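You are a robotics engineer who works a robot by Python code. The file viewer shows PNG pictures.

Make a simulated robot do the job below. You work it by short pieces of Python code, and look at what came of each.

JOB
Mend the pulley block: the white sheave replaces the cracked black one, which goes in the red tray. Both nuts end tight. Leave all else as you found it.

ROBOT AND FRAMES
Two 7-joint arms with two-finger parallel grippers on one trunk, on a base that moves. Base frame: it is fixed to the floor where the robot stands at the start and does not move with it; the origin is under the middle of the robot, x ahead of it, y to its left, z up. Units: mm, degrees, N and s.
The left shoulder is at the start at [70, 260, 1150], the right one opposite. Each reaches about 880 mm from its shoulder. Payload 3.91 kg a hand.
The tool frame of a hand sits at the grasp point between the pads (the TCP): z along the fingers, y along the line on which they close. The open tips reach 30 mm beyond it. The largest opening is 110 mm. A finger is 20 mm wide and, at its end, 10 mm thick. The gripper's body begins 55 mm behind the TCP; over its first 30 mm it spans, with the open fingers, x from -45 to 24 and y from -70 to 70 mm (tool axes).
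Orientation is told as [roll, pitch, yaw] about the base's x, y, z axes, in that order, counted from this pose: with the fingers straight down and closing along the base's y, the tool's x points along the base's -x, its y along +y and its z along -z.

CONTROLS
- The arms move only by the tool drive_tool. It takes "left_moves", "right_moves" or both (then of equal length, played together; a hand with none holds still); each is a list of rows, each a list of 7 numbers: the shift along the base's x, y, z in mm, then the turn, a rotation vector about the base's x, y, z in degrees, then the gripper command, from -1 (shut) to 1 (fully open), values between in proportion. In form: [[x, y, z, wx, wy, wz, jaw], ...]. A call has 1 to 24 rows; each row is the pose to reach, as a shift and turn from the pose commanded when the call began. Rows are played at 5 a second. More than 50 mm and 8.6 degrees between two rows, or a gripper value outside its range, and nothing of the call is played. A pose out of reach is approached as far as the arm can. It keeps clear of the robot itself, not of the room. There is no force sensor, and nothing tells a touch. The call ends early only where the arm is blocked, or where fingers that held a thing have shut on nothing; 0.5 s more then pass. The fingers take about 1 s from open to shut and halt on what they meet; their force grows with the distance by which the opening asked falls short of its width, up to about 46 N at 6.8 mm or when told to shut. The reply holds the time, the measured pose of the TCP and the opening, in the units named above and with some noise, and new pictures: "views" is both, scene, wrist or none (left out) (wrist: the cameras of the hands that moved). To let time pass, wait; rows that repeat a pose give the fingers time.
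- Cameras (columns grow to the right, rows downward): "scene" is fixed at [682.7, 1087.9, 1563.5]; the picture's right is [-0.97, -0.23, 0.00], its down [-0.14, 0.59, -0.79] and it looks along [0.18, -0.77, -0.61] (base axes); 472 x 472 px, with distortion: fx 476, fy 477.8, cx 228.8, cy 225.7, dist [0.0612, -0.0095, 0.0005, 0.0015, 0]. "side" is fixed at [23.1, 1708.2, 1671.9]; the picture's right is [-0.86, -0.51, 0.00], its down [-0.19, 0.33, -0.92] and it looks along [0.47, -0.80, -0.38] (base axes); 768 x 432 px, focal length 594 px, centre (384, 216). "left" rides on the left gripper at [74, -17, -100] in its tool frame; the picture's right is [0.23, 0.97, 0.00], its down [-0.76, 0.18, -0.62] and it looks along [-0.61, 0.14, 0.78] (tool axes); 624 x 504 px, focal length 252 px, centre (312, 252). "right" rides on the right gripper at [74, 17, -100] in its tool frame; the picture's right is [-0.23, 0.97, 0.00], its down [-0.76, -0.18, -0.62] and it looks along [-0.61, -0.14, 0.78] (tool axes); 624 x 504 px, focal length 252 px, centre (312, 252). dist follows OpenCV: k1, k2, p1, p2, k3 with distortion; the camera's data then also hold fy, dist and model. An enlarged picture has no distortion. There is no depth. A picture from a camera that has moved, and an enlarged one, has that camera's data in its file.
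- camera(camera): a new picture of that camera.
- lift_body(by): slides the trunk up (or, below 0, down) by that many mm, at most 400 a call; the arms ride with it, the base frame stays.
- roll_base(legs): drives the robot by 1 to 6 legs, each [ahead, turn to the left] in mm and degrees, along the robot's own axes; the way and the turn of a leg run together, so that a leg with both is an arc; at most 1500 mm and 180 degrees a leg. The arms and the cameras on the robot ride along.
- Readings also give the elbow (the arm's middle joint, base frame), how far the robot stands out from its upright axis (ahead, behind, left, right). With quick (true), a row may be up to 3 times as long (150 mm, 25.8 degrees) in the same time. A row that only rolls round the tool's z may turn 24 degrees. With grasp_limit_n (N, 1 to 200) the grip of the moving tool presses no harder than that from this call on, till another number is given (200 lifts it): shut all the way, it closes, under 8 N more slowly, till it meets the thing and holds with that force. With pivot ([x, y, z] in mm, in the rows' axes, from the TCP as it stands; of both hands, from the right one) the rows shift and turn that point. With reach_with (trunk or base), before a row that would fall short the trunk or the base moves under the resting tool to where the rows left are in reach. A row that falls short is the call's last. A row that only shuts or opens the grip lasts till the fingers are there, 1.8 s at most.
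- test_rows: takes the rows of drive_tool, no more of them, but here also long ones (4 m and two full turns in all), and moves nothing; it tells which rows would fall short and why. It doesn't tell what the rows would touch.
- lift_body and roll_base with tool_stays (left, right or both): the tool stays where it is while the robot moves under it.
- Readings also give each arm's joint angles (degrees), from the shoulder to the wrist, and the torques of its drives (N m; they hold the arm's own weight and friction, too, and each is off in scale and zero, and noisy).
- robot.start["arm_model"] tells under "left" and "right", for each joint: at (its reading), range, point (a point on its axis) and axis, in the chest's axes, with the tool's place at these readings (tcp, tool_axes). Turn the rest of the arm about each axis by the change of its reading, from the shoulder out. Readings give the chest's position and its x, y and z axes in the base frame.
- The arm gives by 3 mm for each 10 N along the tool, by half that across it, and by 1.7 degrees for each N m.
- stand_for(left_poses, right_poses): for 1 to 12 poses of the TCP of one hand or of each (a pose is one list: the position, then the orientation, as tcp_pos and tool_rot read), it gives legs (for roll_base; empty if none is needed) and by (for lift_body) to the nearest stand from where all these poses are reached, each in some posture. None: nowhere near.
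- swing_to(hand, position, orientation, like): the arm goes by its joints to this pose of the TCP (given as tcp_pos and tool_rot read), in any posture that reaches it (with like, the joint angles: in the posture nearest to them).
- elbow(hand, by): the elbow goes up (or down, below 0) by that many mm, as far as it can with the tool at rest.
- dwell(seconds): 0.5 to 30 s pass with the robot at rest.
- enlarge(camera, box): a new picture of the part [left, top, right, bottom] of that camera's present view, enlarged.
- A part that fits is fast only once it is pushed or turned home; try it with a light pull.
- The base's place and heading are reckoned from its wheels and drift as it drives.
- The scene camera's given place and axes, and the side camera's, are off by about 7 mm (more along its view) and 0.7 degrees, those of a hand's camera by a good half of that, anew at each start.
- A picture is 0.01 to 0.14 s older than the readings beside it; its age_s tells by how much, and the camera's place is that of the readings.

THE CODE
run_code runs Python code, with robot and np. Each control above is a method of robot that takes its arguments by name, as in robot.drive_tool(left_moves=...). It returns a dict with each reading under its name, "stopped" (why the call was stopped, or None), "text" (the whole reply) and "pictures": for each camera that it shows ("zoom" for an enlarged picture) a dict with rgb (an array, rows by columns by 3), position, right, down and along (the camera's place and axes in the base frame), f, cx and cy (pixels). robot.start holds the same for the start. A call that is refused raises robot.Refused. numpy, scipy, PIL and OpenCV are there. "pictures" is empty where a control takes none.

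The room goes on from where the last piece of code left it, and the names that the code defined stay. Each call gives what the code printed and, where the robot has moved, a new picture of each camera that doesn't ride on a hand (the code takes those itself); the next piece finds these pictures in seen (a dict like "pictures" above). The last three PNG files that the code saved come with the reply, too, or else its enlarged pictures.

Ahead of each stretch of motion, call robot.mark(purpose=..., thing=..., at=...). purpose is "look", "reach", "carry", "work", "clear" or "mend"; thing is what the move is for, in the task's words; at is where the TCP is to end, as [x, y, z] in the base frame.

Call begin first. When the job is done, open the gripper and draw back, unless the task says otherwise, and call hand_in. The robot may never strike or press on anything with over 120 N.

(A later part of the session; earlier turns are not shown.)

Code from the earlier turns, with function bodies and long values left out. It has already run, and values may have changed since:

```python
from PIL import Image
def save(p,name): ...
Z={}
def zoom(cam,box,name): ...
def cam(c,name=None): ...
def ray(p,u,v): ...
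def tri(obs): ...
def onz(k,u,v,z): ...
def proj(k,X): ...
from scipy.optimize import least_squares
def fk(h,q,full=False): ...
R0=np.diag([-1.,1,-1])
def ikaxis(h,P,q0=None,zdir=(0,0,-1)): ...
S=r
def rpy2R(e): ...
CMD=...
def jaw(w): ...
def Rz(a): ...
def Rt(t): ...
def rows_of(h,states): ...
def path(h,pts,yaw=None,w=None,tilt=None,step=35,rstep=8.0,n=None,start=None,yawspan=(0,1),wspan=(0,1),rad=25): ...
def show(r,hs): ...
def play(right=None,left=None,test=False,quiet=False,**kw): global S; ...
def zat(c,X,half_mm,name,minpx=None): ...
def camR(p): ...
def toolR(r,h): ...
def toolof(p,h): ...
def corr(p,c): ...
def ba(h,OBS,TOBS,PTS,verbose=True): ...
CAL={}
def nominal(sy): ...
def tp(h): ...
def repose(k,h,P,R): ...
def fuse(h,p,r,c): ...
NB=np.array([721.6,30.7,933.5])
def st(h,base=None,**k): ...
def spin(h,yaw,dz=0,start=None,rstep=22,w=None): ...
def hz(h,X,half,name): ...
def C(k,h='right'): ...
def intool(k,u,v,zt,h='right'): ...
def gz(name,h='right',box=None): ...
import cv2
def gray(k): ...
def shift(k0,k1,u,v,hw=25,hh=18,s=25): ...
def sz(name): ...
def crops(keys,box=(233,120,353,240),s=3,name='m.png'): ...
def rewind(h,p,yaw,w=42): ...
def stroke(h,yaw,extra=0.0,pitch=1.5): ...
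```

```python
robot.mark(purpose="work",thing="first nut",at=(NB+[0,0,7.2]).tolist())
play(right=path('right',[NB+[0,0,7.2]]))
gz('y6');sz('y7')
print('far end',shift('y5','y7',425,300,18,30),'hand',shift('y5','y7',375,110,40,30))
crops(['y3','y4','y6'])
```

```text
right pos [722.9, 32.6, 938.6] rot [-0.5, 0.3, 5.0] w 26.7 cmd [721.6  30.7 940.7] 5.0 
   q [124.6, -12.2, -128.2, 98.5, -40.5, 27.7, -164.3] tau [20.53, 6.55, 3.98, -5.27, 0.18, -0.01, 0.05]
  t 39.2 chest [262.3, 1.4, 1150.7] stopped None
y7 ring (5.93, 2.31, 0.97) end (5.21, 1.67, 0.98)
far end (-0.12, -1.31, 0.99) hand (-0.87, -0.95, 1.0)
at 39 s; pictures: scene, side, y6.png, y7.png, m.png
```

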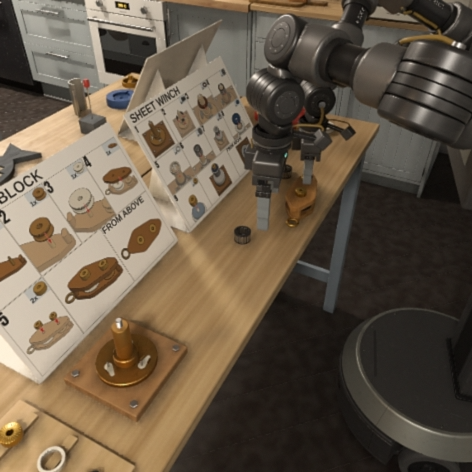

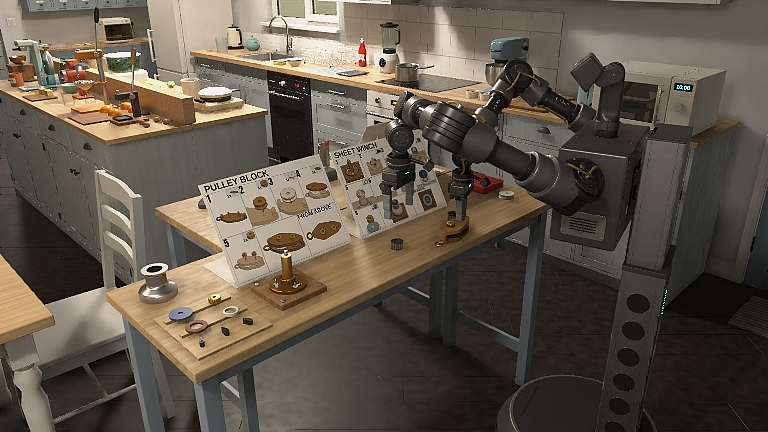

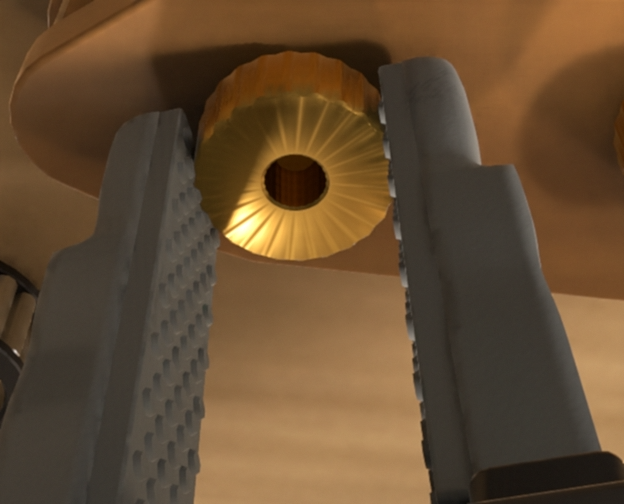

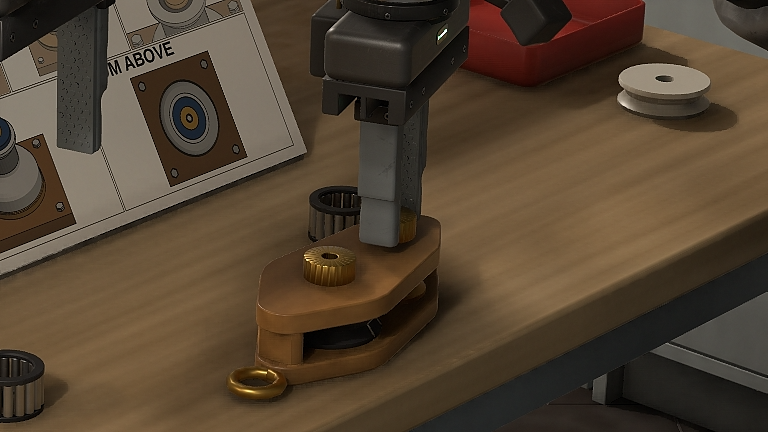

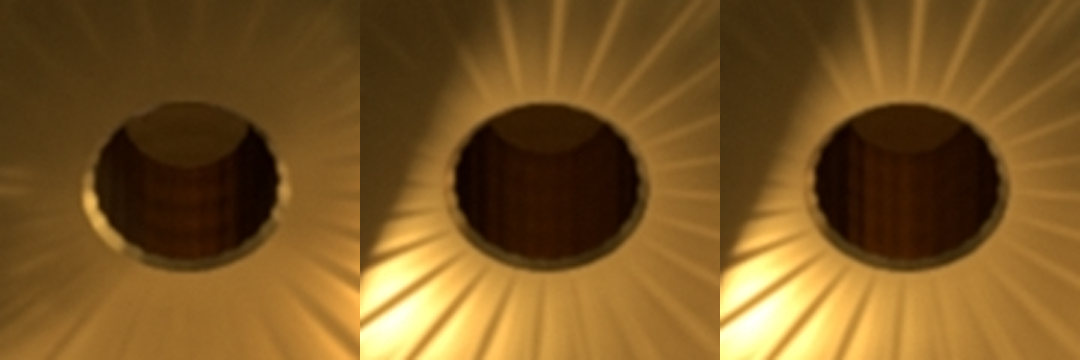

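```python
robot.mark(purpose="work",thing="first nut",at=(NB+[0,0,7.8]).tolist())
rewind('right',NB+[0,0,4.0],-332)
gz('y8');sz('y8s')
stroke('right',5,extra=2.4)
gz('y9');sz('y9s')
print('far end',shift('y8s','y9s',425,300,18,30),'hand',shift('y5','y9s',375,110,40,30))
crops(['y4','y8','y9'])
```

```text
right pos [724.9, 32.2, 937.8] rot [-0.2, 0.3, 27.9] w 26.3 cmd [721.6  30.7 937.5] -332.0 
   q [109.1, -5.5, -106.0, 94.4, -71.0, 17.7, 161.9] tau [19.11, 1.88, 5.6, -2.06, 0.17, 0.33, 0.01]
  t 44.5 chest [262.6, 0.9, 1151.6] stopped None
y8s ring (4.58, 2.4, 0.97) end (4.09, 1.95, 0.99)
right pos [723.3, 32.2, 939.3] rot [-0.5, 0.3, 4.9] w 26.3 cmd [721.6  30.7 941.3] 5.0 
   q [125.3, -12.8, -129.4, 98.5, -38.8, 28.1, -163.7] tau [20.28, 6.78, 3.64, -4.73, 0.3, 0.09, -0.03]
  t 48.4 chest [262.9, 1.0, 1151.1] stopped None
y9s ring (9.53, 3.79, 0.96) end (7.7, 2.75, 0.98)
far end (1.7, -1.01, 0.97) hand (-0.99, -2.0, 0.99)
at 49 s; pictures: scene, side, y9.png, y9s.png, m.png
```

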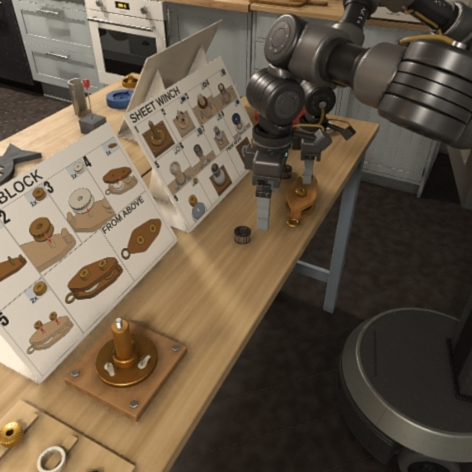

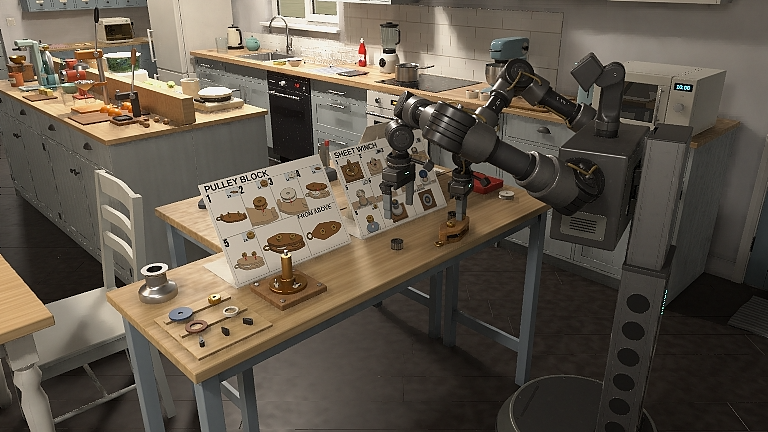

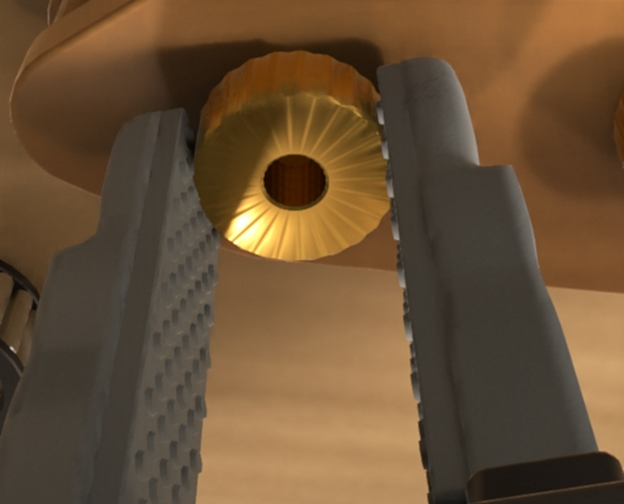

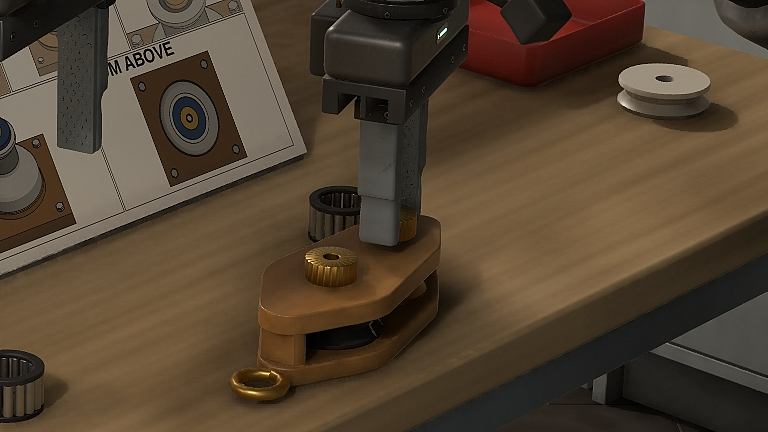

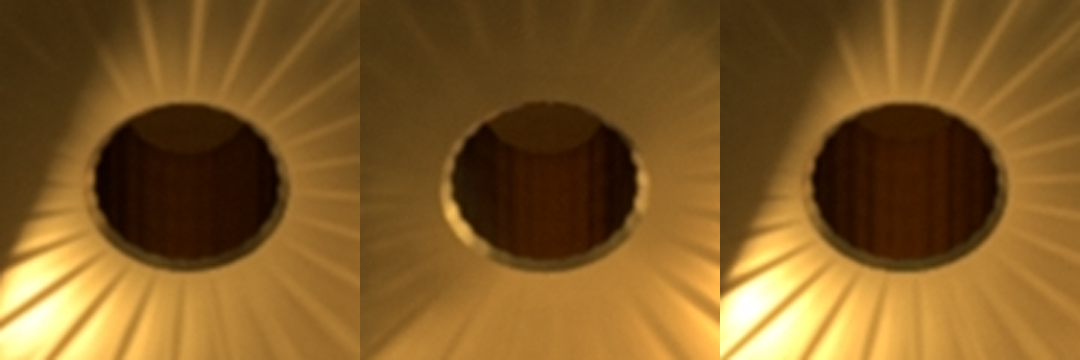

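```python
robot.mark(purpose="work",thing="first nut",at=(NB+[0,0,9]).tolist())
rewind('right',NB+[0,0,5.1],-332)
gz('ya');sz('yas')
stroke('right',5,extra=2.6,pitch=1.25)
gz('yb');sz('ybs')
print('far end',shift('yas','ybs',425,300,18,30),'hand',shift('y9s','ybs',375,110,40,30))
crops(['y9','ya','yb'])
```

```text
right pos [723.6, 31.7, 939.2] rot [-0.1, 0.1, 27.8] w 26.2 cmd [721.6  30.7 938.6] -332.0 
   q [109.9, -5.5, -106.6, 94.6, -70.1, 18.3, 162.3] tau [19.0, 1.94, 5.36, -2.35, -0.06, 0.29, 0.03]
  t 53.9 chest [261.4, 1.0, 1149.6] stopped None
yas ring (8.42, 3.13, 0.97) end (7.32, 2.55, 0.97)
right pos [722.1, 32.8, 942.2] rot [-0.1, 0.0, 4.9] w 26.2 cmd [721.6  30.7 942.4] 5.0 
   q [124.8, -11.8, -127.7, 98.8, -40.8, 27.4, -164.1] tau [18.63, 5.24, 3.3, -4.37, 0.26, 0.1, 0.03]
  t 58.0 chest [261.1, 1.0, 1149.9] stopped None
ybs ring (9.05, 3.69, 0.97) end (7.26, 2.84, 0.98)
far end (0.17, 0.33, 0.99) hand (2.02, -5.91, 0.99)
at 58 s; pictures: scene, side, yb.png, ybs.png, m.png
```

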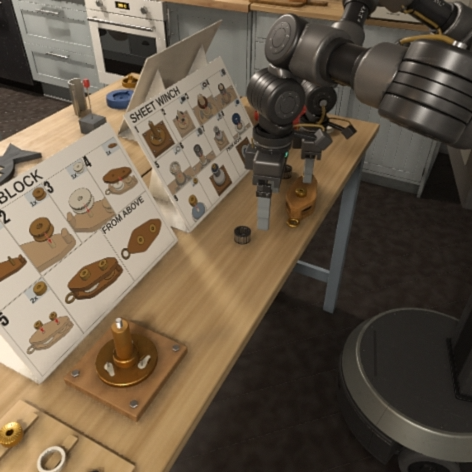

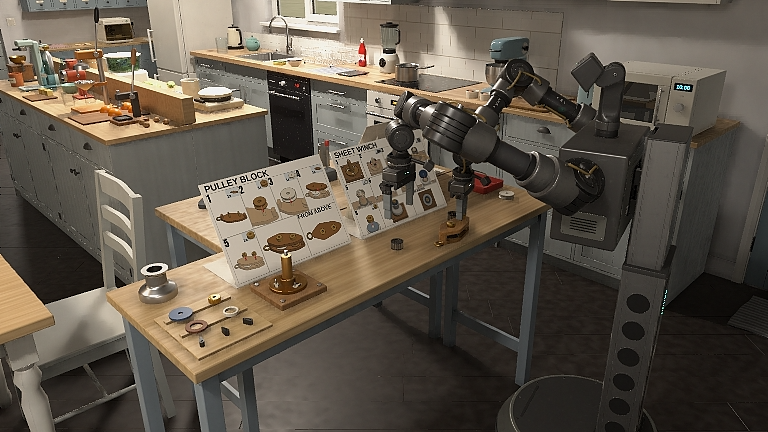

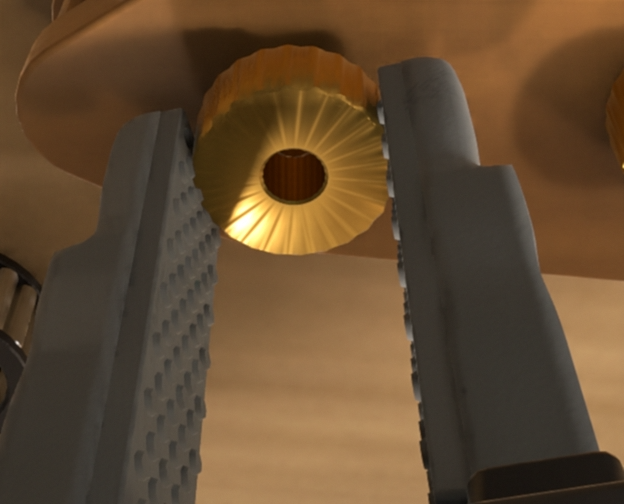

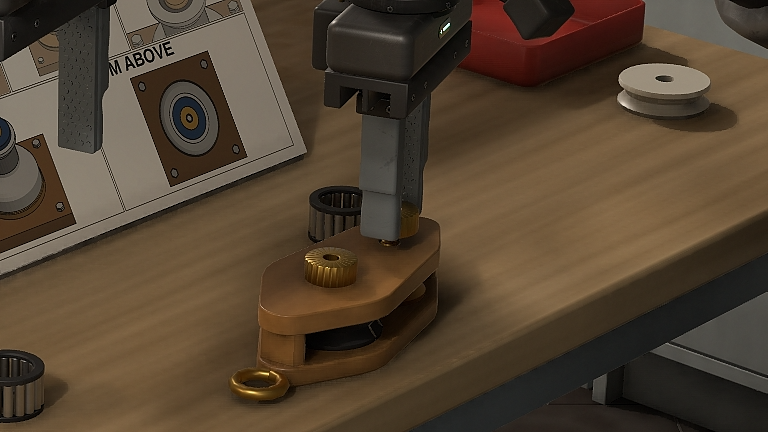

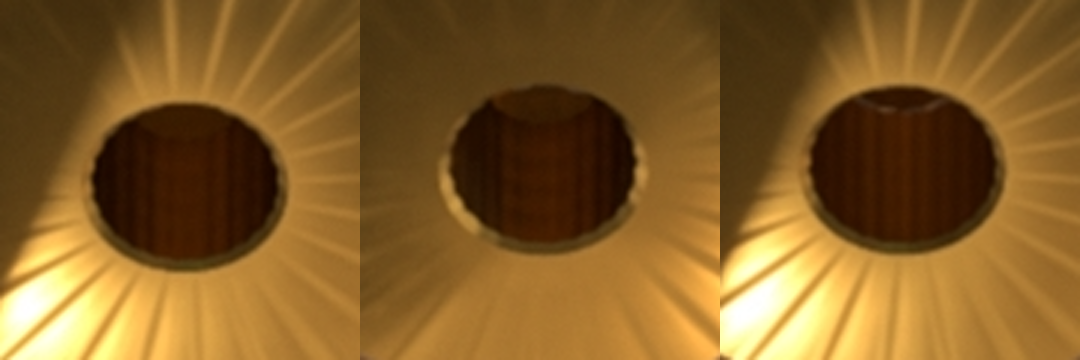

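```python
def draw(k,circles=(),lines=(),h='right',name=None,cal=True,gain=1.0):
    p=corr(Z[k],CAL[h]) if cal else Z[k]
    im=np.ascontiguousarray(np.clip(np.asarray(Z[k]['rgb']).astype(float)*gain,0,255).astype('uint8'))
    for c,r,col in circles:
        t=np.linspace(0,2*np.pi,40,endpoint=False)
        for q in proj(p,np.array(c)+r*np.c_[np.cos(t),np.sin(t),0*t]): cv2.circle(im,(int(q[0]*16),int(q[1]*16)),14,col,-1,cv2.LINE_AA,4)
    if name: Image.fromarray(im).save(name)
    return im
def fitcirc(k,uv,r=None,z=None,z0=880,h='right'):
    p=corr(Z[k],CAL[h]) if h else Z[k]
    def f(x):
        zz=z if z is not None else x[2];rr=r if z is None else x[2]
        return [np.linalg.norm(onz(p,u,v,zz)[:2]-x[:2])-rr for u,v in uv]
    m=np.mean([onz(p,u,v,z or z0) for u,v in uv],0)
    s=least_squares(f,[m[0],m[1],z0 if z is None else 10]);return s.x.round(2),np.abs(s.fun).max().round(2)
top=fitcirc('v3',[(184,265),(215,208),(290,181),(380,199),(445,255),(467,320),(430,388),(355,411),(270,390),(205,330)],z=879.5);print(top)
print(fitcirc('u3',[(280,126),(370,165),(406,275),(375,390),(290,478),(130,465),(92,360),(125,240),(200,152)],z=879.5))
p=C('v3')
for z in (854,856,858,860,862):
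    print(z,[round(np.linalg.norm(onz(p,u,v,z)[:2]-top[0][:2]),1) for u,v in [(290,122),(340,112),(410,125),(470,170),(500,230)]])
# table edge in three views
E={'u1':[(0,400),(620,502)],'u2':[(0,133),(460,203)],'r3':[(222,0),(620,257)],'r1':[(72,96),(620,114)],'r2':[(0,158),(620,262)]}
for z in (854,858,862):
    print(z,{k:[round(float((onz(C(k),u,v,z)[:2]-[644,0])@[0.964,-0.267]),1) for u,v in uv] for k,uv in E.items()})
```

```text
(array([788.38, -54.89,  20.61]), np.float64(0.78))
(array([786.  , -54.8 ,  19.95]), np.float64(0.32))
854 [np.float64(19.2), np.float64(18.2), np.float64(17.9), np.float64(17.9), np.float64(18.9)]
856 [np.float64(19.7), np.float64(19.1), np.float64(19.3), np.float64(19.1), np.float64(19.4)]
858 [np.float64(20.2), np.float64(20.2), np.float64(20.6), np.float64(20.3), np.float64(20.1)]
860 [np.float64(20.8), np.float64(21.2), np.float64(21.9), np.float64(21.5), np.float64(20.8)]
862 [np.float64(21.5), np.float64(22.3), np.float64(23.3), np.float64(22.8), np.float64(21.6)]
854 {'u1': [-4.7, -0.0], 'u2': [-3.3, 4.0], 'r3': [-2.0, -3.0], 'r1': [-0.1, -6.2], 'r2': [-6.3, 12.7]}
858 {'u1': [-2.4, 2.1], 'u2': [-1.1, 6.1], 'r3': [-2.0, -3.0], 'r1': [-0.7, -6.7], 'r2': [-4.0, 14.7]}
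862 {'u1': [-0.2, 4.3], 'u2': [1.1, 8.2], 'r3': [-2.1, -3.1], 'r1': [-1.3, -7.3], 'r2': [-1.7, 16.7]}
at 58 s; pictures: none, as the robot has not moved
```

```python
TZ=861
PB=np.array([700,-170,892.8])
robot.mark(purpose="carry",thing="first nut",at=PB.tolist())
c=CMD['right']['p']
a=path('right',[[c[0],c[1],968],[PB[0],PB[1],945],PB],yaw=-155,rad=22)
print(len(a))
play(right=a)
gz('p0');sz('p1');cam('right','p2');
```

```text
22
right pos [703.2, -170.3, 894.5] rot [-0.1, 0.1, -155.1] w 26.2 cmd [ 700.  -170.   892.8] -155.0 
   q [114.0, 20.2, -124.7, 121.4, -56.6, 6.6, -19.0] tau [18.4, -0.8, 4.91, -1.79, 0.16, -0.07, 0.06]
  t 62.9 chest [261.0, 1.5, 1151.1] stopped None
p1 ring (9.06, 3.68, 0.97) end (7.27, 2.85, 0.98)
at 63 s; pictures: scene, side, p0.png, p1.png, p2.png
```

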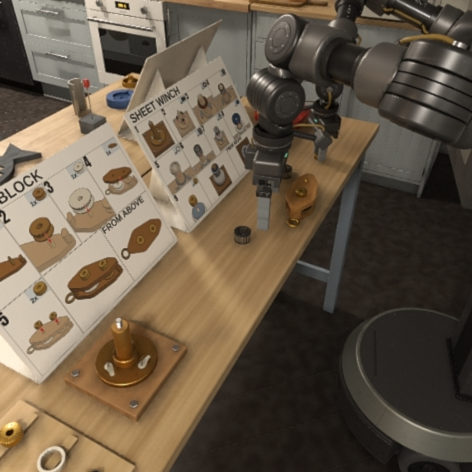

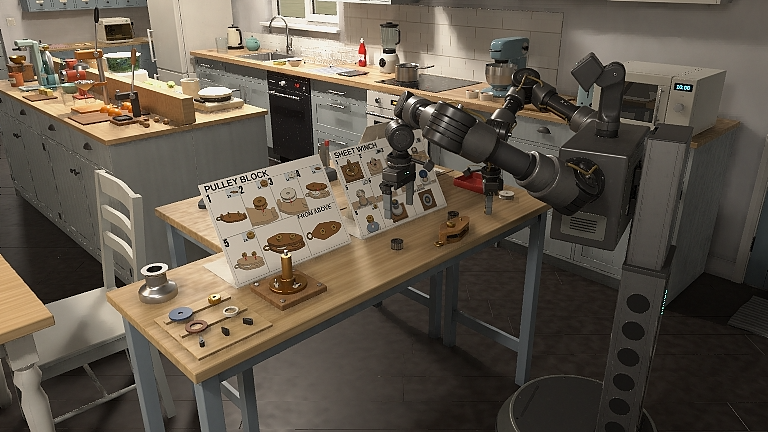

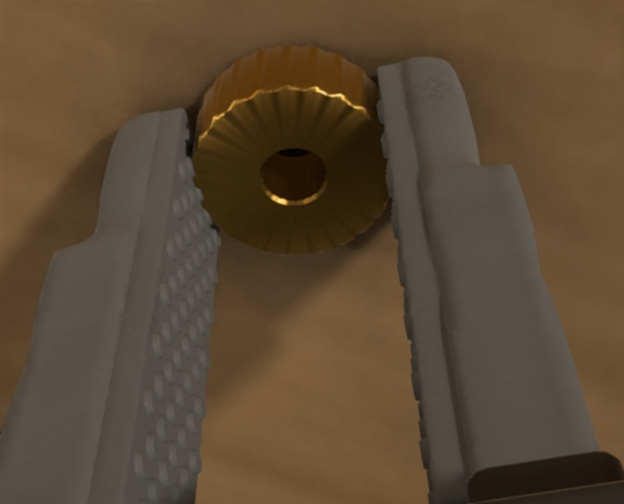

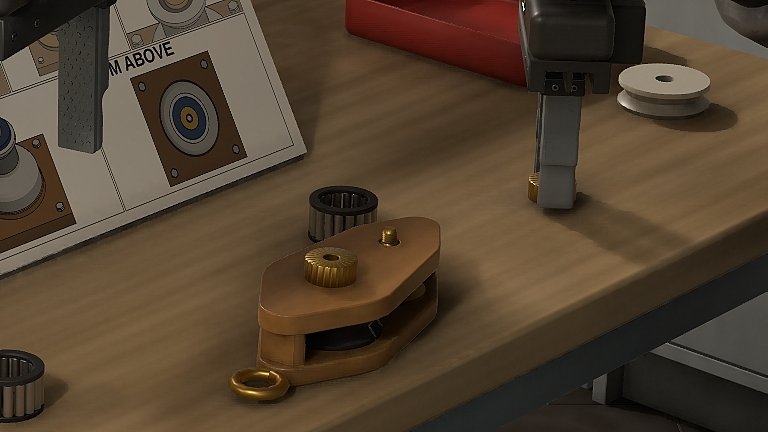

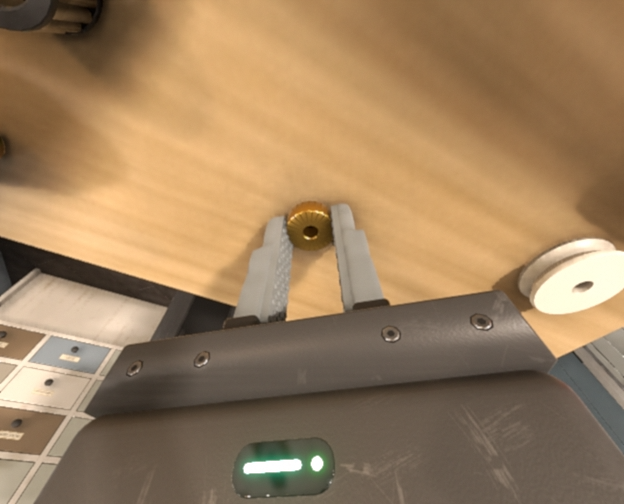

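```python
hz('right',[700,-350,875],40,'p3')
robot.mark(purpose="clear",thing="first nut",at=(PB+[0,0,50]).tolist())
play(right=[st('right',w=44)],quiet=True)
gz('p4')
NA=np.array([729.0,92.4,933.5])
robot.mark(purpose="reach",thing="second nut",at=NA.tolist())
a=path('right',[[PB[0],PB[1],950],[NA[0],NA[1],975],[NA[0],NA[1],955]],yaw=-328,rad=25,rstep=8.3);print(len(a))
play(right=a)
hz('right',[NA[0],NA[1]-10,920],40,'q0')
crops(['p0','p4'])
```

```text
23
right pos [731.7, 93.4, 955.5] rot [-0.1, 0.3, 31.8] w 43.9 cmd [729.   92.4 955. ] -328.0 
   q [110.9, -15.2, -105.6, 80.3, -72.5, 23.5, 154.1] tau [19.5, 4.15, 4.78, -3.81, 0.17, -0.06, -0.06]
  t 68.8 chest [261.6, 1.4, 1150.5] stopped None
at 69 s; pictures: scene, side, p4.png, q0.png, m.png
```

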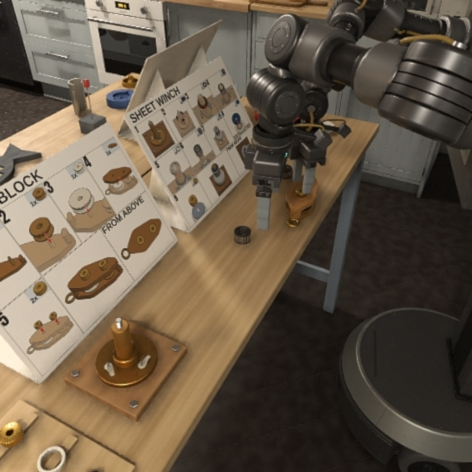

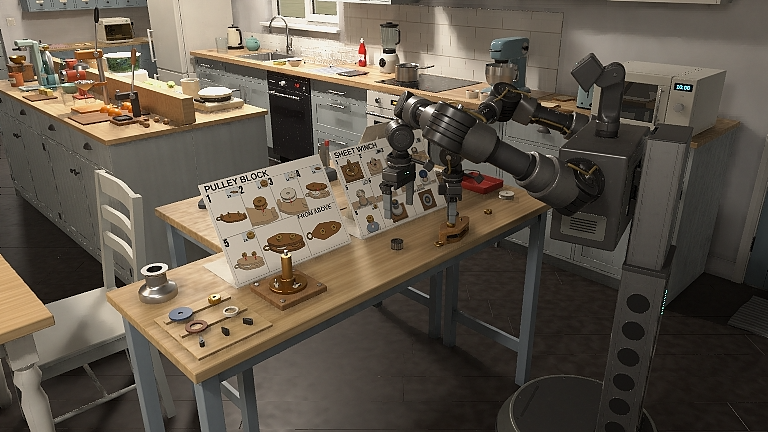

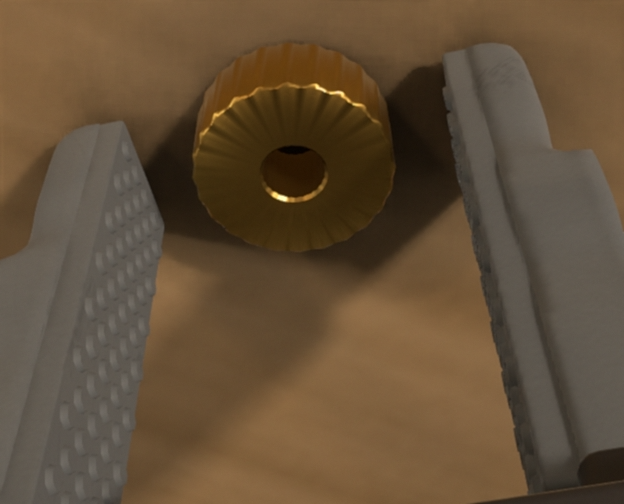

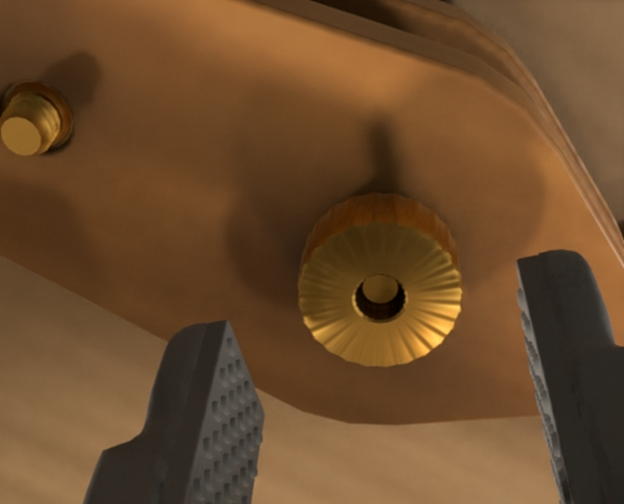

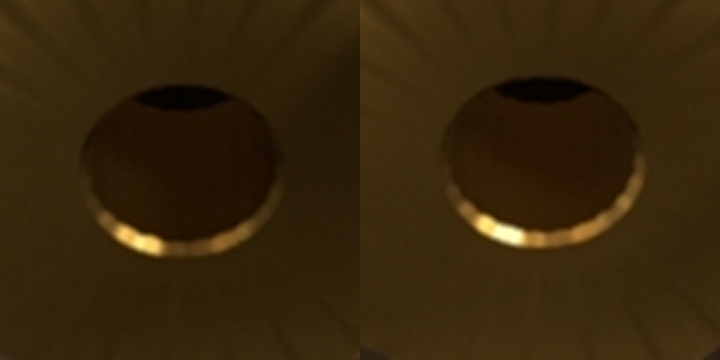

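```python
TZ=860
def t2w(h,v):
    c=CMD[h];return (Rt(c['tilt'])*Rz(c['yaw'])).as_matrix()@R0@np.array(v,float)
e=intool('q0',380.3,297.5,41.5);print(e)
NA=CMD['right']['p']+t2w('right',[e[0],e[1],0]);NA[2]=933.5;print(NA)
robot.mark(purpose="reach",thing="second nut",at=NA.tolist())
a=path('right',[NA],yaw=-335,step=12)
play(right=a+[st('right',base=a[-1],w=0)])
gz('q1');sz('q1s')
robot.mark(purpose="work",thing="second nut",at=(NA+[0,0,1.2]).tolist())
play(right=spin('right',-323,rstep=6))
sz('q2s')
d=shift('q1s','q2s',259,384,32,22);print(d)
if d and abs(d[0])<5:
    stroke('right',-8,pitch=1.25);sz('q3s')
gz('q3');crops(['q1','q3'])
```

```text
[ 1.46696788 -0.0842718  41.5       ]
[727.80059794  91.55115892 933.5       ]
right pos [730.0, 93.5, 933.7] rot [0.0, 0.2, 25.0] w 26.9 cmd [727.8  91.6 933.5] -335.0 
   q [107.8, -15.1, -105.6, 80.5, -72.9, 20.4, 160.9] tau [18.89, 3.34, 5.09, -3.02, 0.19, -0.01, 0.04]
  t 70.3 chest [261.5, 1.3, 1150.5] stopped None
q1s ring (9.03, 3.69, 0.97) end (7.27, 2.82, 0.98)
right pos [730.1, 93.1, 933.7] rot [-0.1, 0.1, 36.9] w 26.9 cmd [727.8  91.6 933.5] -323.0 
   q [109.4, -15.4, -108.0, 81.3, -69.9, 22.0, 150.4] tau [19.52, 3.14, 5.06, -3.1, 0.1, -0.02, 0.03]
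  t 71.2 chest [261.3, 1.4, 1150.5] stopped None
q2s ring (9.71, 3.73, 0.96) end (7.93, 2.77, 0.97)
(0.68, 0.03, 0.99)
right pos [729.8, 92.4, 935.7] rot [0.0, 0.1, -8.0] w 26.9 cmd [727.8  91.6 934.6] -8.0 
   q [120.2, -19.1, -124.2, 86.0, -46.7, 31.4, -153.9] tau [17.77, 5.92, 2.64, -4.25, 0.28, -0.47, -0.01]
  t 74.7 chest [261.3, 0.6, 1151.4] stopped None
q3s ring (11.86, 3.38, 0.96) end (10.34, 2.38, 0.97)
at 75 s; pictures: scene, side, q3s.png, q3.png, m.png
```

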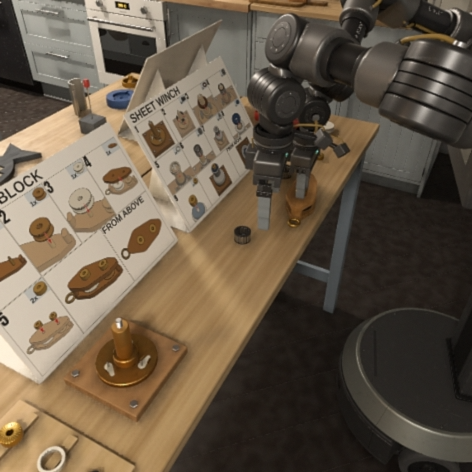

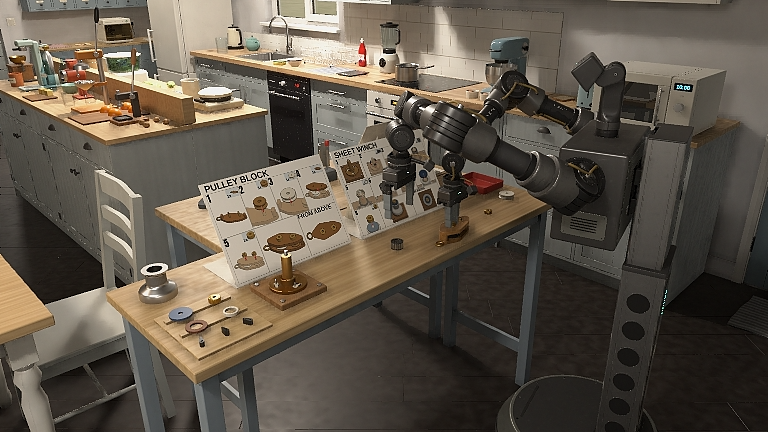

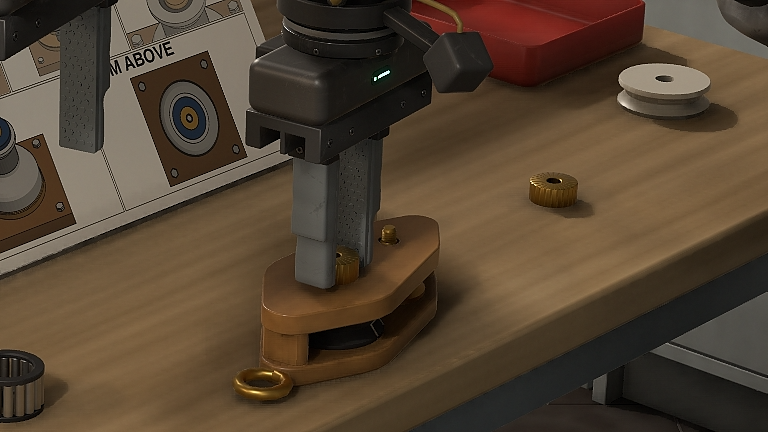

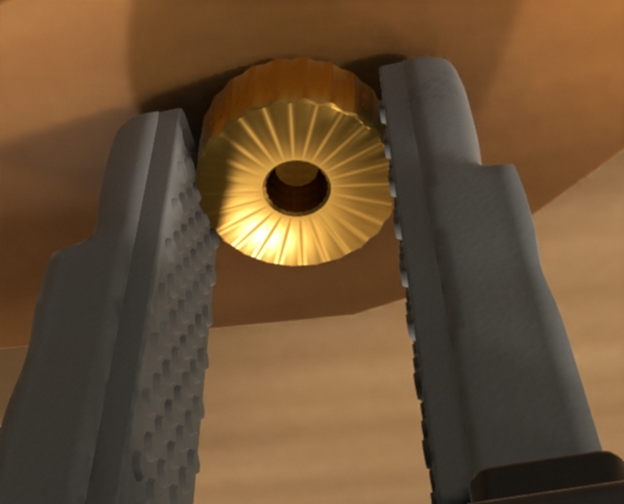

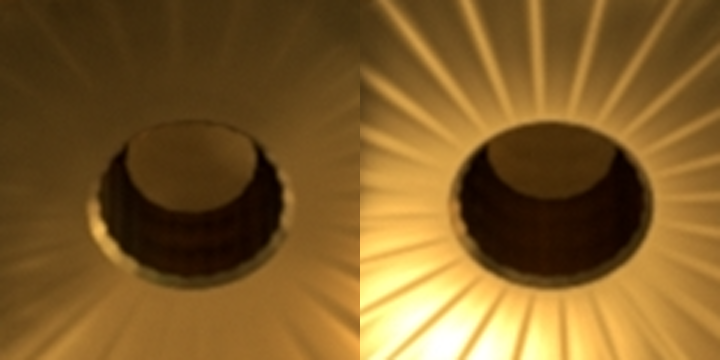

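```python
robot.mark(purpose="work",thing="second nut",at=(NA+[0,0,8.7]).tolist())
for i in range(4):
    rewind('right',CMD['right']['p'],-338)
    gz(f'qa{i}')
    stroke('right',2,pitch=1.3,extra=2.6 if i==3 else 0)
    gz(f'qb{i}');sz(f'qs{i}')
    d=shift('q1s',f'qs{i}',259,384,32,22)
    if d is None or abs(d[0])>18: print('block moved');break
crops(['qb1','qb2','qb3'])
```

```text
right pos [730.0, 91.9, 935.4] rot [-0.2, 0.2, 21.9] w 26.9 cmd [727.8  91.6 934.6] -338.0 
   q [107.7, -15.1, -105.3, 80.3, -73.4, 20.3, 163.7] tau [19.03, 3.8, 5.77, -2.36, 0.39, -0.02, 0.04]
  t 79.6 chest [261.2, 1.2, 1149.5] stopped None
right pos [730.3, 92.9, 936.4] rot [-0.2, 0.1, 2.0] w 26.9 cmd [727.8  91.6 935.8] 2.0 
   q [121.4, -19.6, -125.8, 86.4, -44.2, 32.2, -162.6] tau [18.5, 6.16, 3.18, -4.38, 0.35, -0.06, -0.01]
  t 83.5 chest [261.3, 2.0, 1151.0] stopped None
qs0 ring (12.61, 3.91, 0.97) end (10.41, 2.74, 0.97)
right pos [731.1, 93.2, 936.0] rot [-0.3, 0.1, 22.2] w 26.3 cmd [727.8  91.6 935.8] -338.0 
   q [106.9, -14.9, -103.9, 80.0, -75.0, 19.2, 162.9] tau [20.22, 3.66, 6.08, -2.81, 0.26, -0.13, -0.06]
  t 89.1 chest [261.9, 1.6, 1150.6] stopped None
right pos [730.3, 92.4, 937.0] rot [-0.2, 0.3, 1.7] w 26.4 cmd [727.8  91.6 937. ] 2.0 
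   q [121.1, -19.3, -124.8, 86.1, -45.6, 32.3, -163.2] tau [20.36, 7.43, 3.33, -5.29, 0.28, -0.14, -0.06]
  t 92.9 chest [262.0, 1.7, 1150.6] stopped None
qs1 ring None end None
block moved
Traceback (most recent call last):
  File "code30", line 9, in <module>
    crops(['qb1','qb2','qb3'])
    ~~~~~^^^^^^^^^^^^^^^^^^^^^
  File "code19", line 5, in crops
    Image.fromarray(np.hstack([cv2.resize(np.asarray(Z[k]['rgb']).astype('uint8')[box[1]:box[3],box[0]:box[2]],None,fx=s,fy=s,interpolation=cv2.INTER_CUBIC) for k in keys])).save(name)
                                                     ~^^^
KeyError: 'qb2'
at 93 s; pictures: scene, side, qa1.png, qb1.png, qs1.png
```

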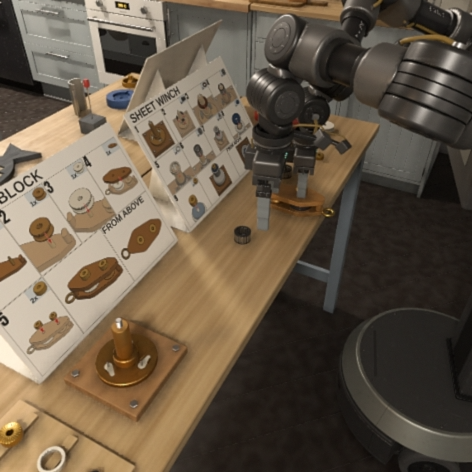

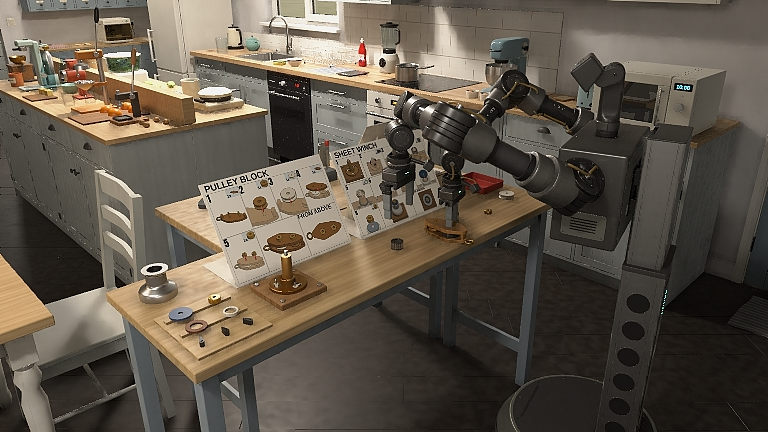

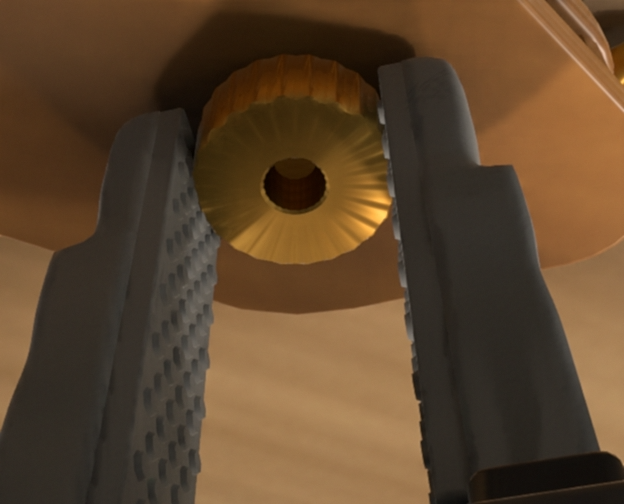

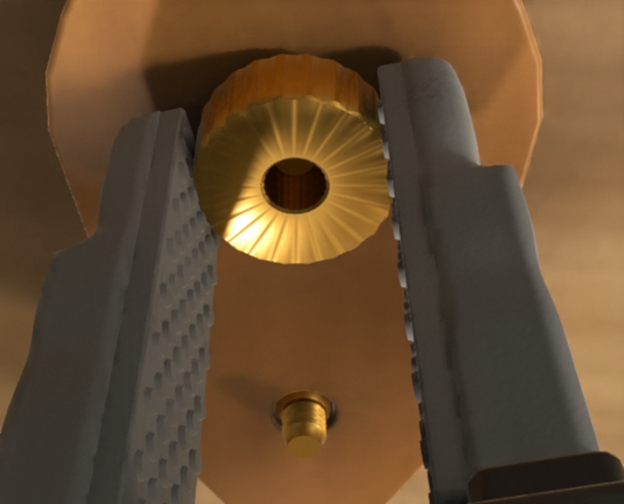

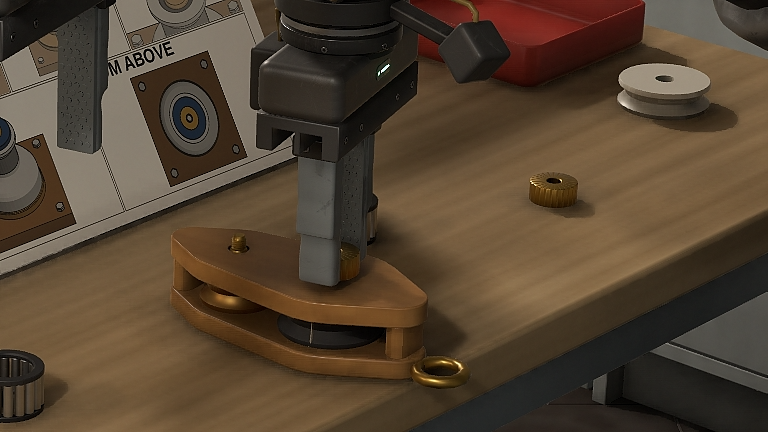

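```python
Image.fromarray(np.vstack([np.hstack([Z[k]['rgb'] for k in ('q1','qa0')]),np.hstack([Z[k]['rgb'] for k in ('qb0','qa1')])]).astype('uint8')).save('m.png')
cam('right','r5')
crops(['qa0','qb0','qa1','qb1'],name='m2.png')
print([Z[k]['age_s'] for k in ('qa0','qb0','qa1','qb1')])
```

```text
[0.023, 0.039, 0.013, 0.046]
at 93 s; pictures: m.png, r5.png, m2.png
```

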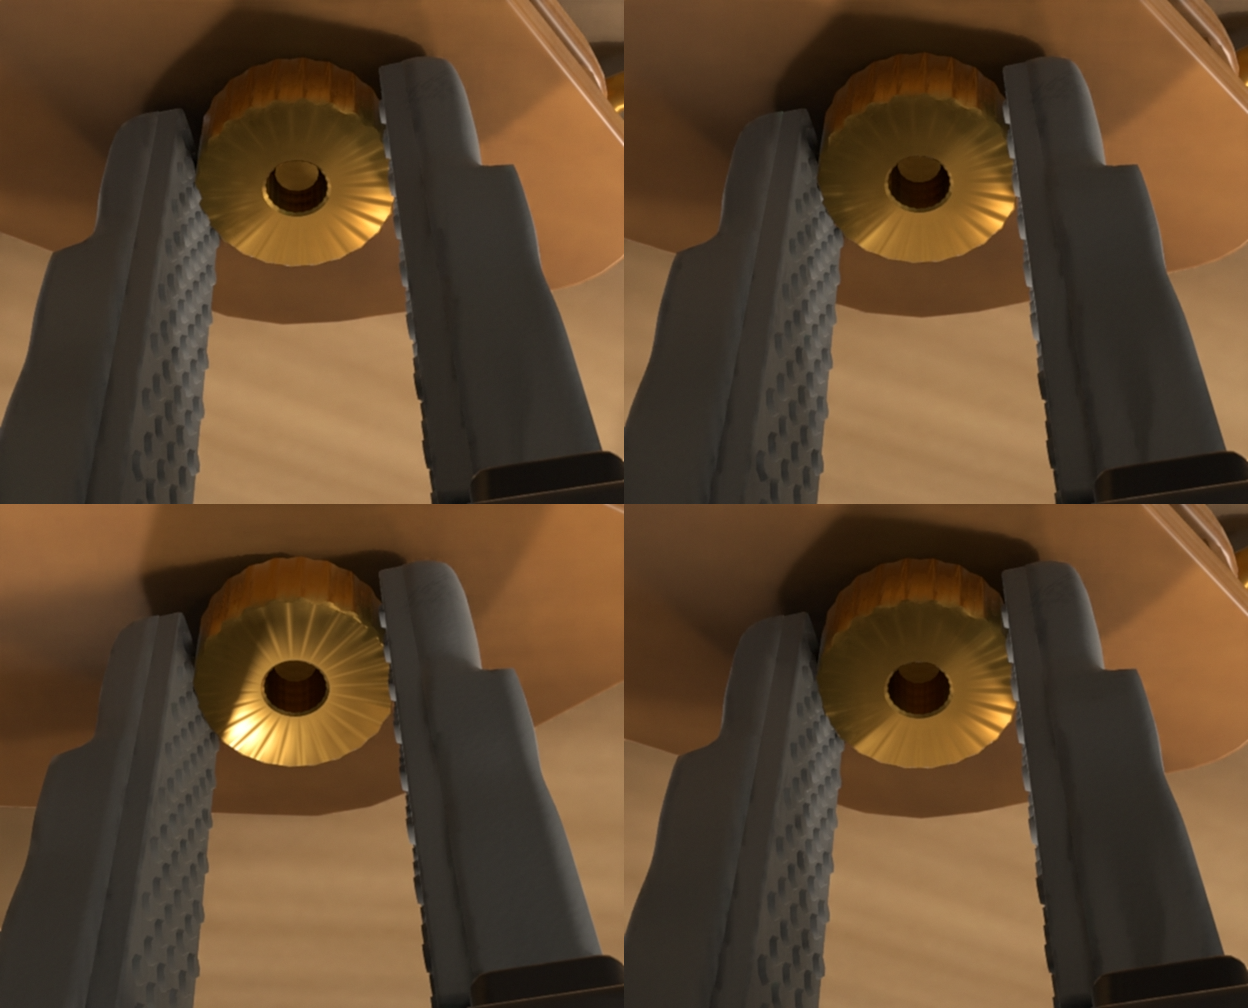

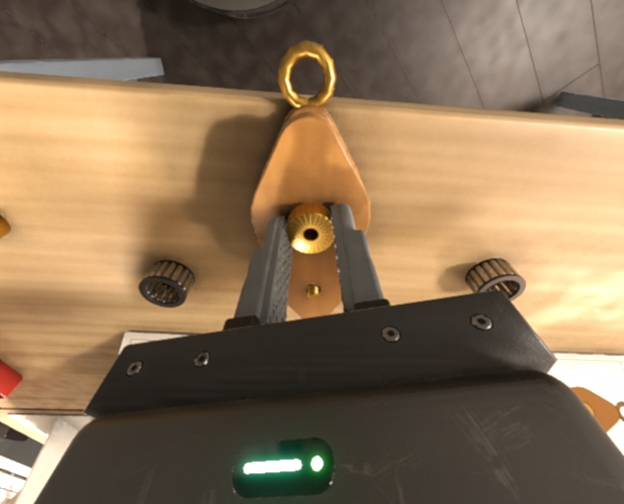

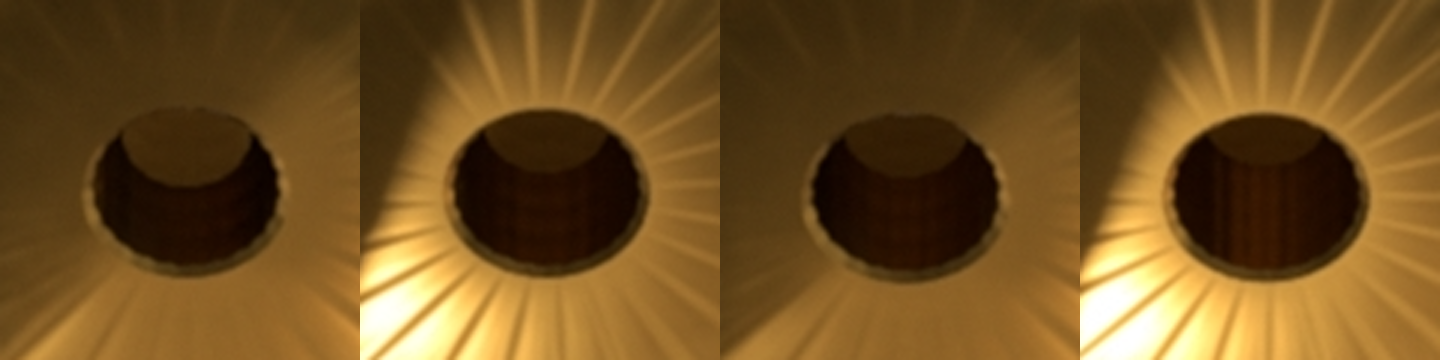

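```python
robot.mark(purpose="mend",thing="pulley block",at=(CMD['right']['p']).tolist())
c=CMD['right']['p'].copy()
a=[st('right',p=c+[0,0,3.0])]
a+=path('right',[c+[0,0,3.0]],yaw=-83,rstep=7,start=a[-1])
play(right=a)
sz('m0');cam('right','r6');repose('r6','right',*fuse('right',Z['r6'],S,CMD['right']))
hz('right',[728,65,910],50,'m1');
```

```text
right pos [730.5, 93.4, 941.2] rot [-0.1, 0.3, -83.2] w 26.0 cmd [727.8  91.6 940. ] -83.0 
   q [112.5, -15.4, -111.2, 83.0, -64.8, 24.8, -87.3] tau [20.06, 5.76, 5.93, -3.93, 0.07, -0.08, 0.03]
  t 96.2 chest [262.3, 1.8, 1150.6] stopped None
m0 ring None end None
at 96 s; pictures: scene, side, m0.png, r6.png, m1.png
```

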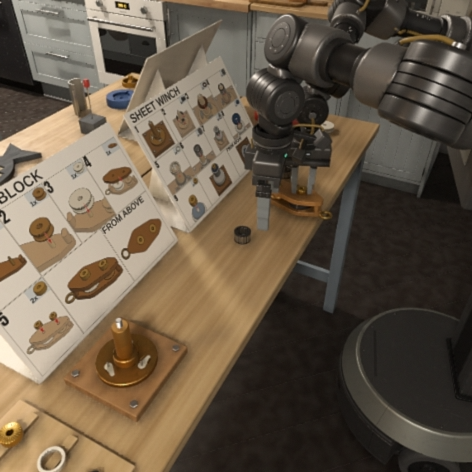

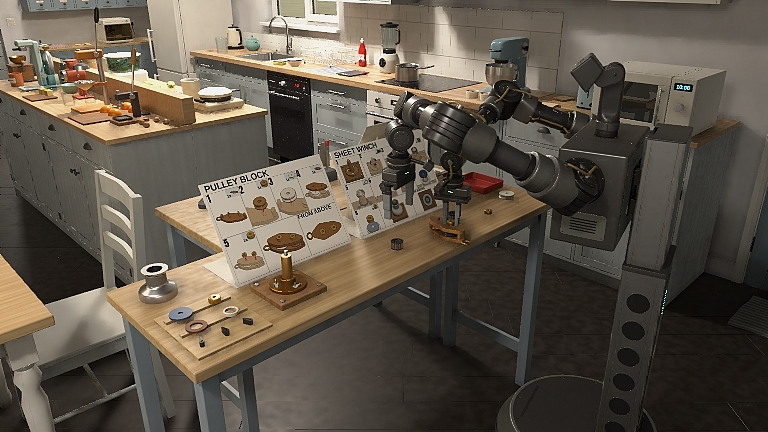

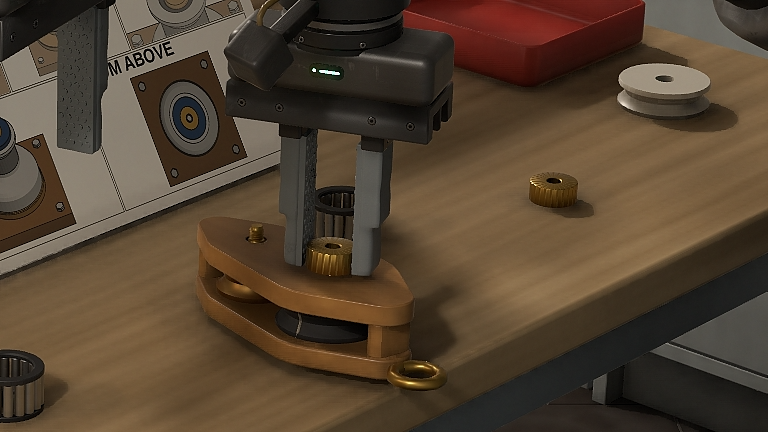

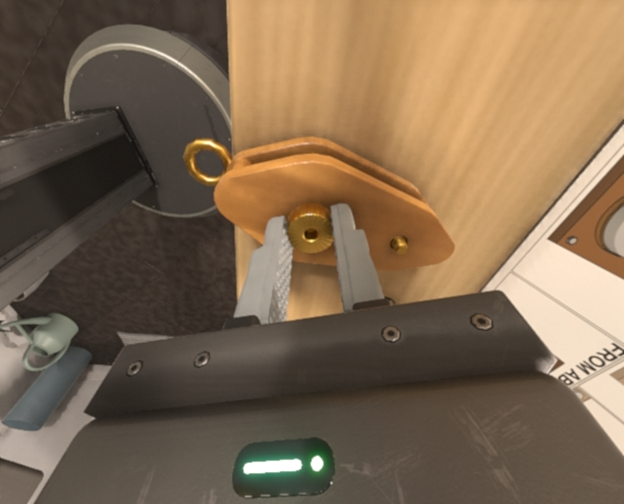

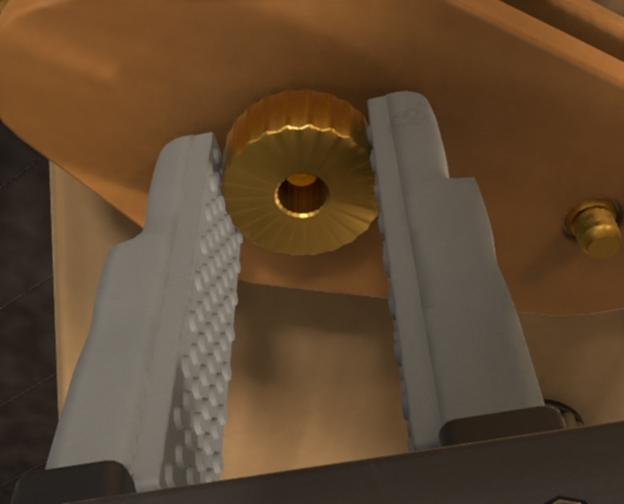

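```python
# calibrate side camera by a small rotation from known points (start state)
known=[('v4',[721.6,30.7,913.5],390.5,220.5),('v4',[731.7,91.4,913.5],327,255),('v4',[786.2,-53.8,882.5],343.5,199),('q3s',[701.2,-169.4,872],553.5,180.3)]
def fitside(c):
    return np.concatenate([c[:3]/7,c[3:]/0.7]+[(proj(corr(Z[k],c),X)-[u,v])/0.7 for k,X,u,v in known])
s=least_squares(fitside,np.zeros(6));CAL['side']=s.x;print(s.x.round(2),s.fun.round(1))
print('studB now',tri([(C('m0','side'),256.5,226.5),(C('m1'),603,243)]))
print('studB before',tri([(C('qs1','side'),238.5,235),(C('qb1'),305,446)]))
print('studB rest',tri([(C('p1','side'),389.5,229.5),(C('q0'),20.5,136.5)]))
print('nutA now',tri([(C('m0','side'),332,245.5),(C('m1'),301.5,196)]))
print('ring now',tri([(C('m0','side'),416,373),(C('r6'),207,162)]),'before',tri([(C('qs1','side'),440,370),(C('r5'),307,76)]))
```

```text
[-6.2   0.54 -1.93 -0.3   0.17 -0.17] [-0.9  0.1 -0.3 -0.4  0.2 -0.2 -0.6  0.4 -0.  -0.5 -0.   0.4  0.6 -0.3]
studB now (array([785.2,  66.2, 909.1]), [0.3, 0.3])
studB before (array([789.1,  81.4, 908.7]), [0.0, 0.0])
studB rest (array([721.7,  31.2, 908.6]), [0.3, 0.3])
nutA now (array([728.6,  91.4, 919.8]), [0.5, 0.5])
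ring now (array([663.6, 123.9, 873. ]), [0.1, 0.1]) before (array([658.1, 105.9, 868.9]), [0.7, 0.7])
at 96 s; pictures: none, as the robot has not moved
```

```python
robot.mark(purpose="work",thing="second nut",at=(NA+[0,0,8.7]).tolist())
a=path('right',[[NA[0],NA[1],934.8]],step=3)
a+=spin('right',2,dz=0.3,start=a[-1],rstep=20)
play(right=a)
sz('m2');gz('m3')
TURN=839+85
def pstroke(h,yaw,press=1.6,endpress=None,pitch=1.25):
    c=CMD[h];a=[st(h,p=c['p']-[0,0,press])]
    ep=press if endpress is None else endpress
    a+=spin(h,yaw,dz=pitch*(yaw-c['yaw'])/360+press-ep,rstep=23,start=a[-1])
    return a
rewind('right',NA+[0,0,TURN/360*1.25],-338)
play(right=pstroke('right',2));TURN+=340
sz('m4');gz('m5');print(shift('m2','m4',416,380,32,22))
crops(['m3','m5'])
```

```text
right pos [729.9, 91.8, 936.8] rot [0.0, 0.0, 2.1] w 26.0 cmd [727.8  91.6 935.1] 2.0 
   q [120.9, -19.1, -124.5, 86.3, -46.1, 31.7, -163.6] tau [16.76, 6.05, 2.78, -4.15, 0.31, -0.16, 0.06]
  t 98.6 chest [261.6, 1.5, 1150.7] stopped None
m2 ring None end None
right pos [729.7, 93.4, 937.7] rot [-0.1, 0.2, 21.9] w 26.8 cmd [727.8  91.6 936.7] -338.0 
   q [106.3, -14.7, -103.1, 79.8, -76.0, 18.7, 162.7] tau [20.0, 2.85, 5.79, -2.69, 0.44, -0.03, 0.06]
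  t 104.1 chest [260.9, 1.1, 1151.3] stopped None
right pos [730.1, 92.2, 938.5] rot [-0.2, 0.1, 1.9] w 26.8 cmd [727.8  91.6 936.3] 2.0 
   q [122.1, -19.8, -126.3, 86.6, -43.2, 32.7, -162.0] tau [16.93, 5.37, 2.08, -3.68, 0.47, -0.1, -0.08]
  t 108.1 chest [260.5, 1.1, 1150.8] stopped None
m4 ring None end None
(-0.1, 0.05, 1.0)
at 108 s; pictures: scene, side, m4.png, m5.png, m.png
```

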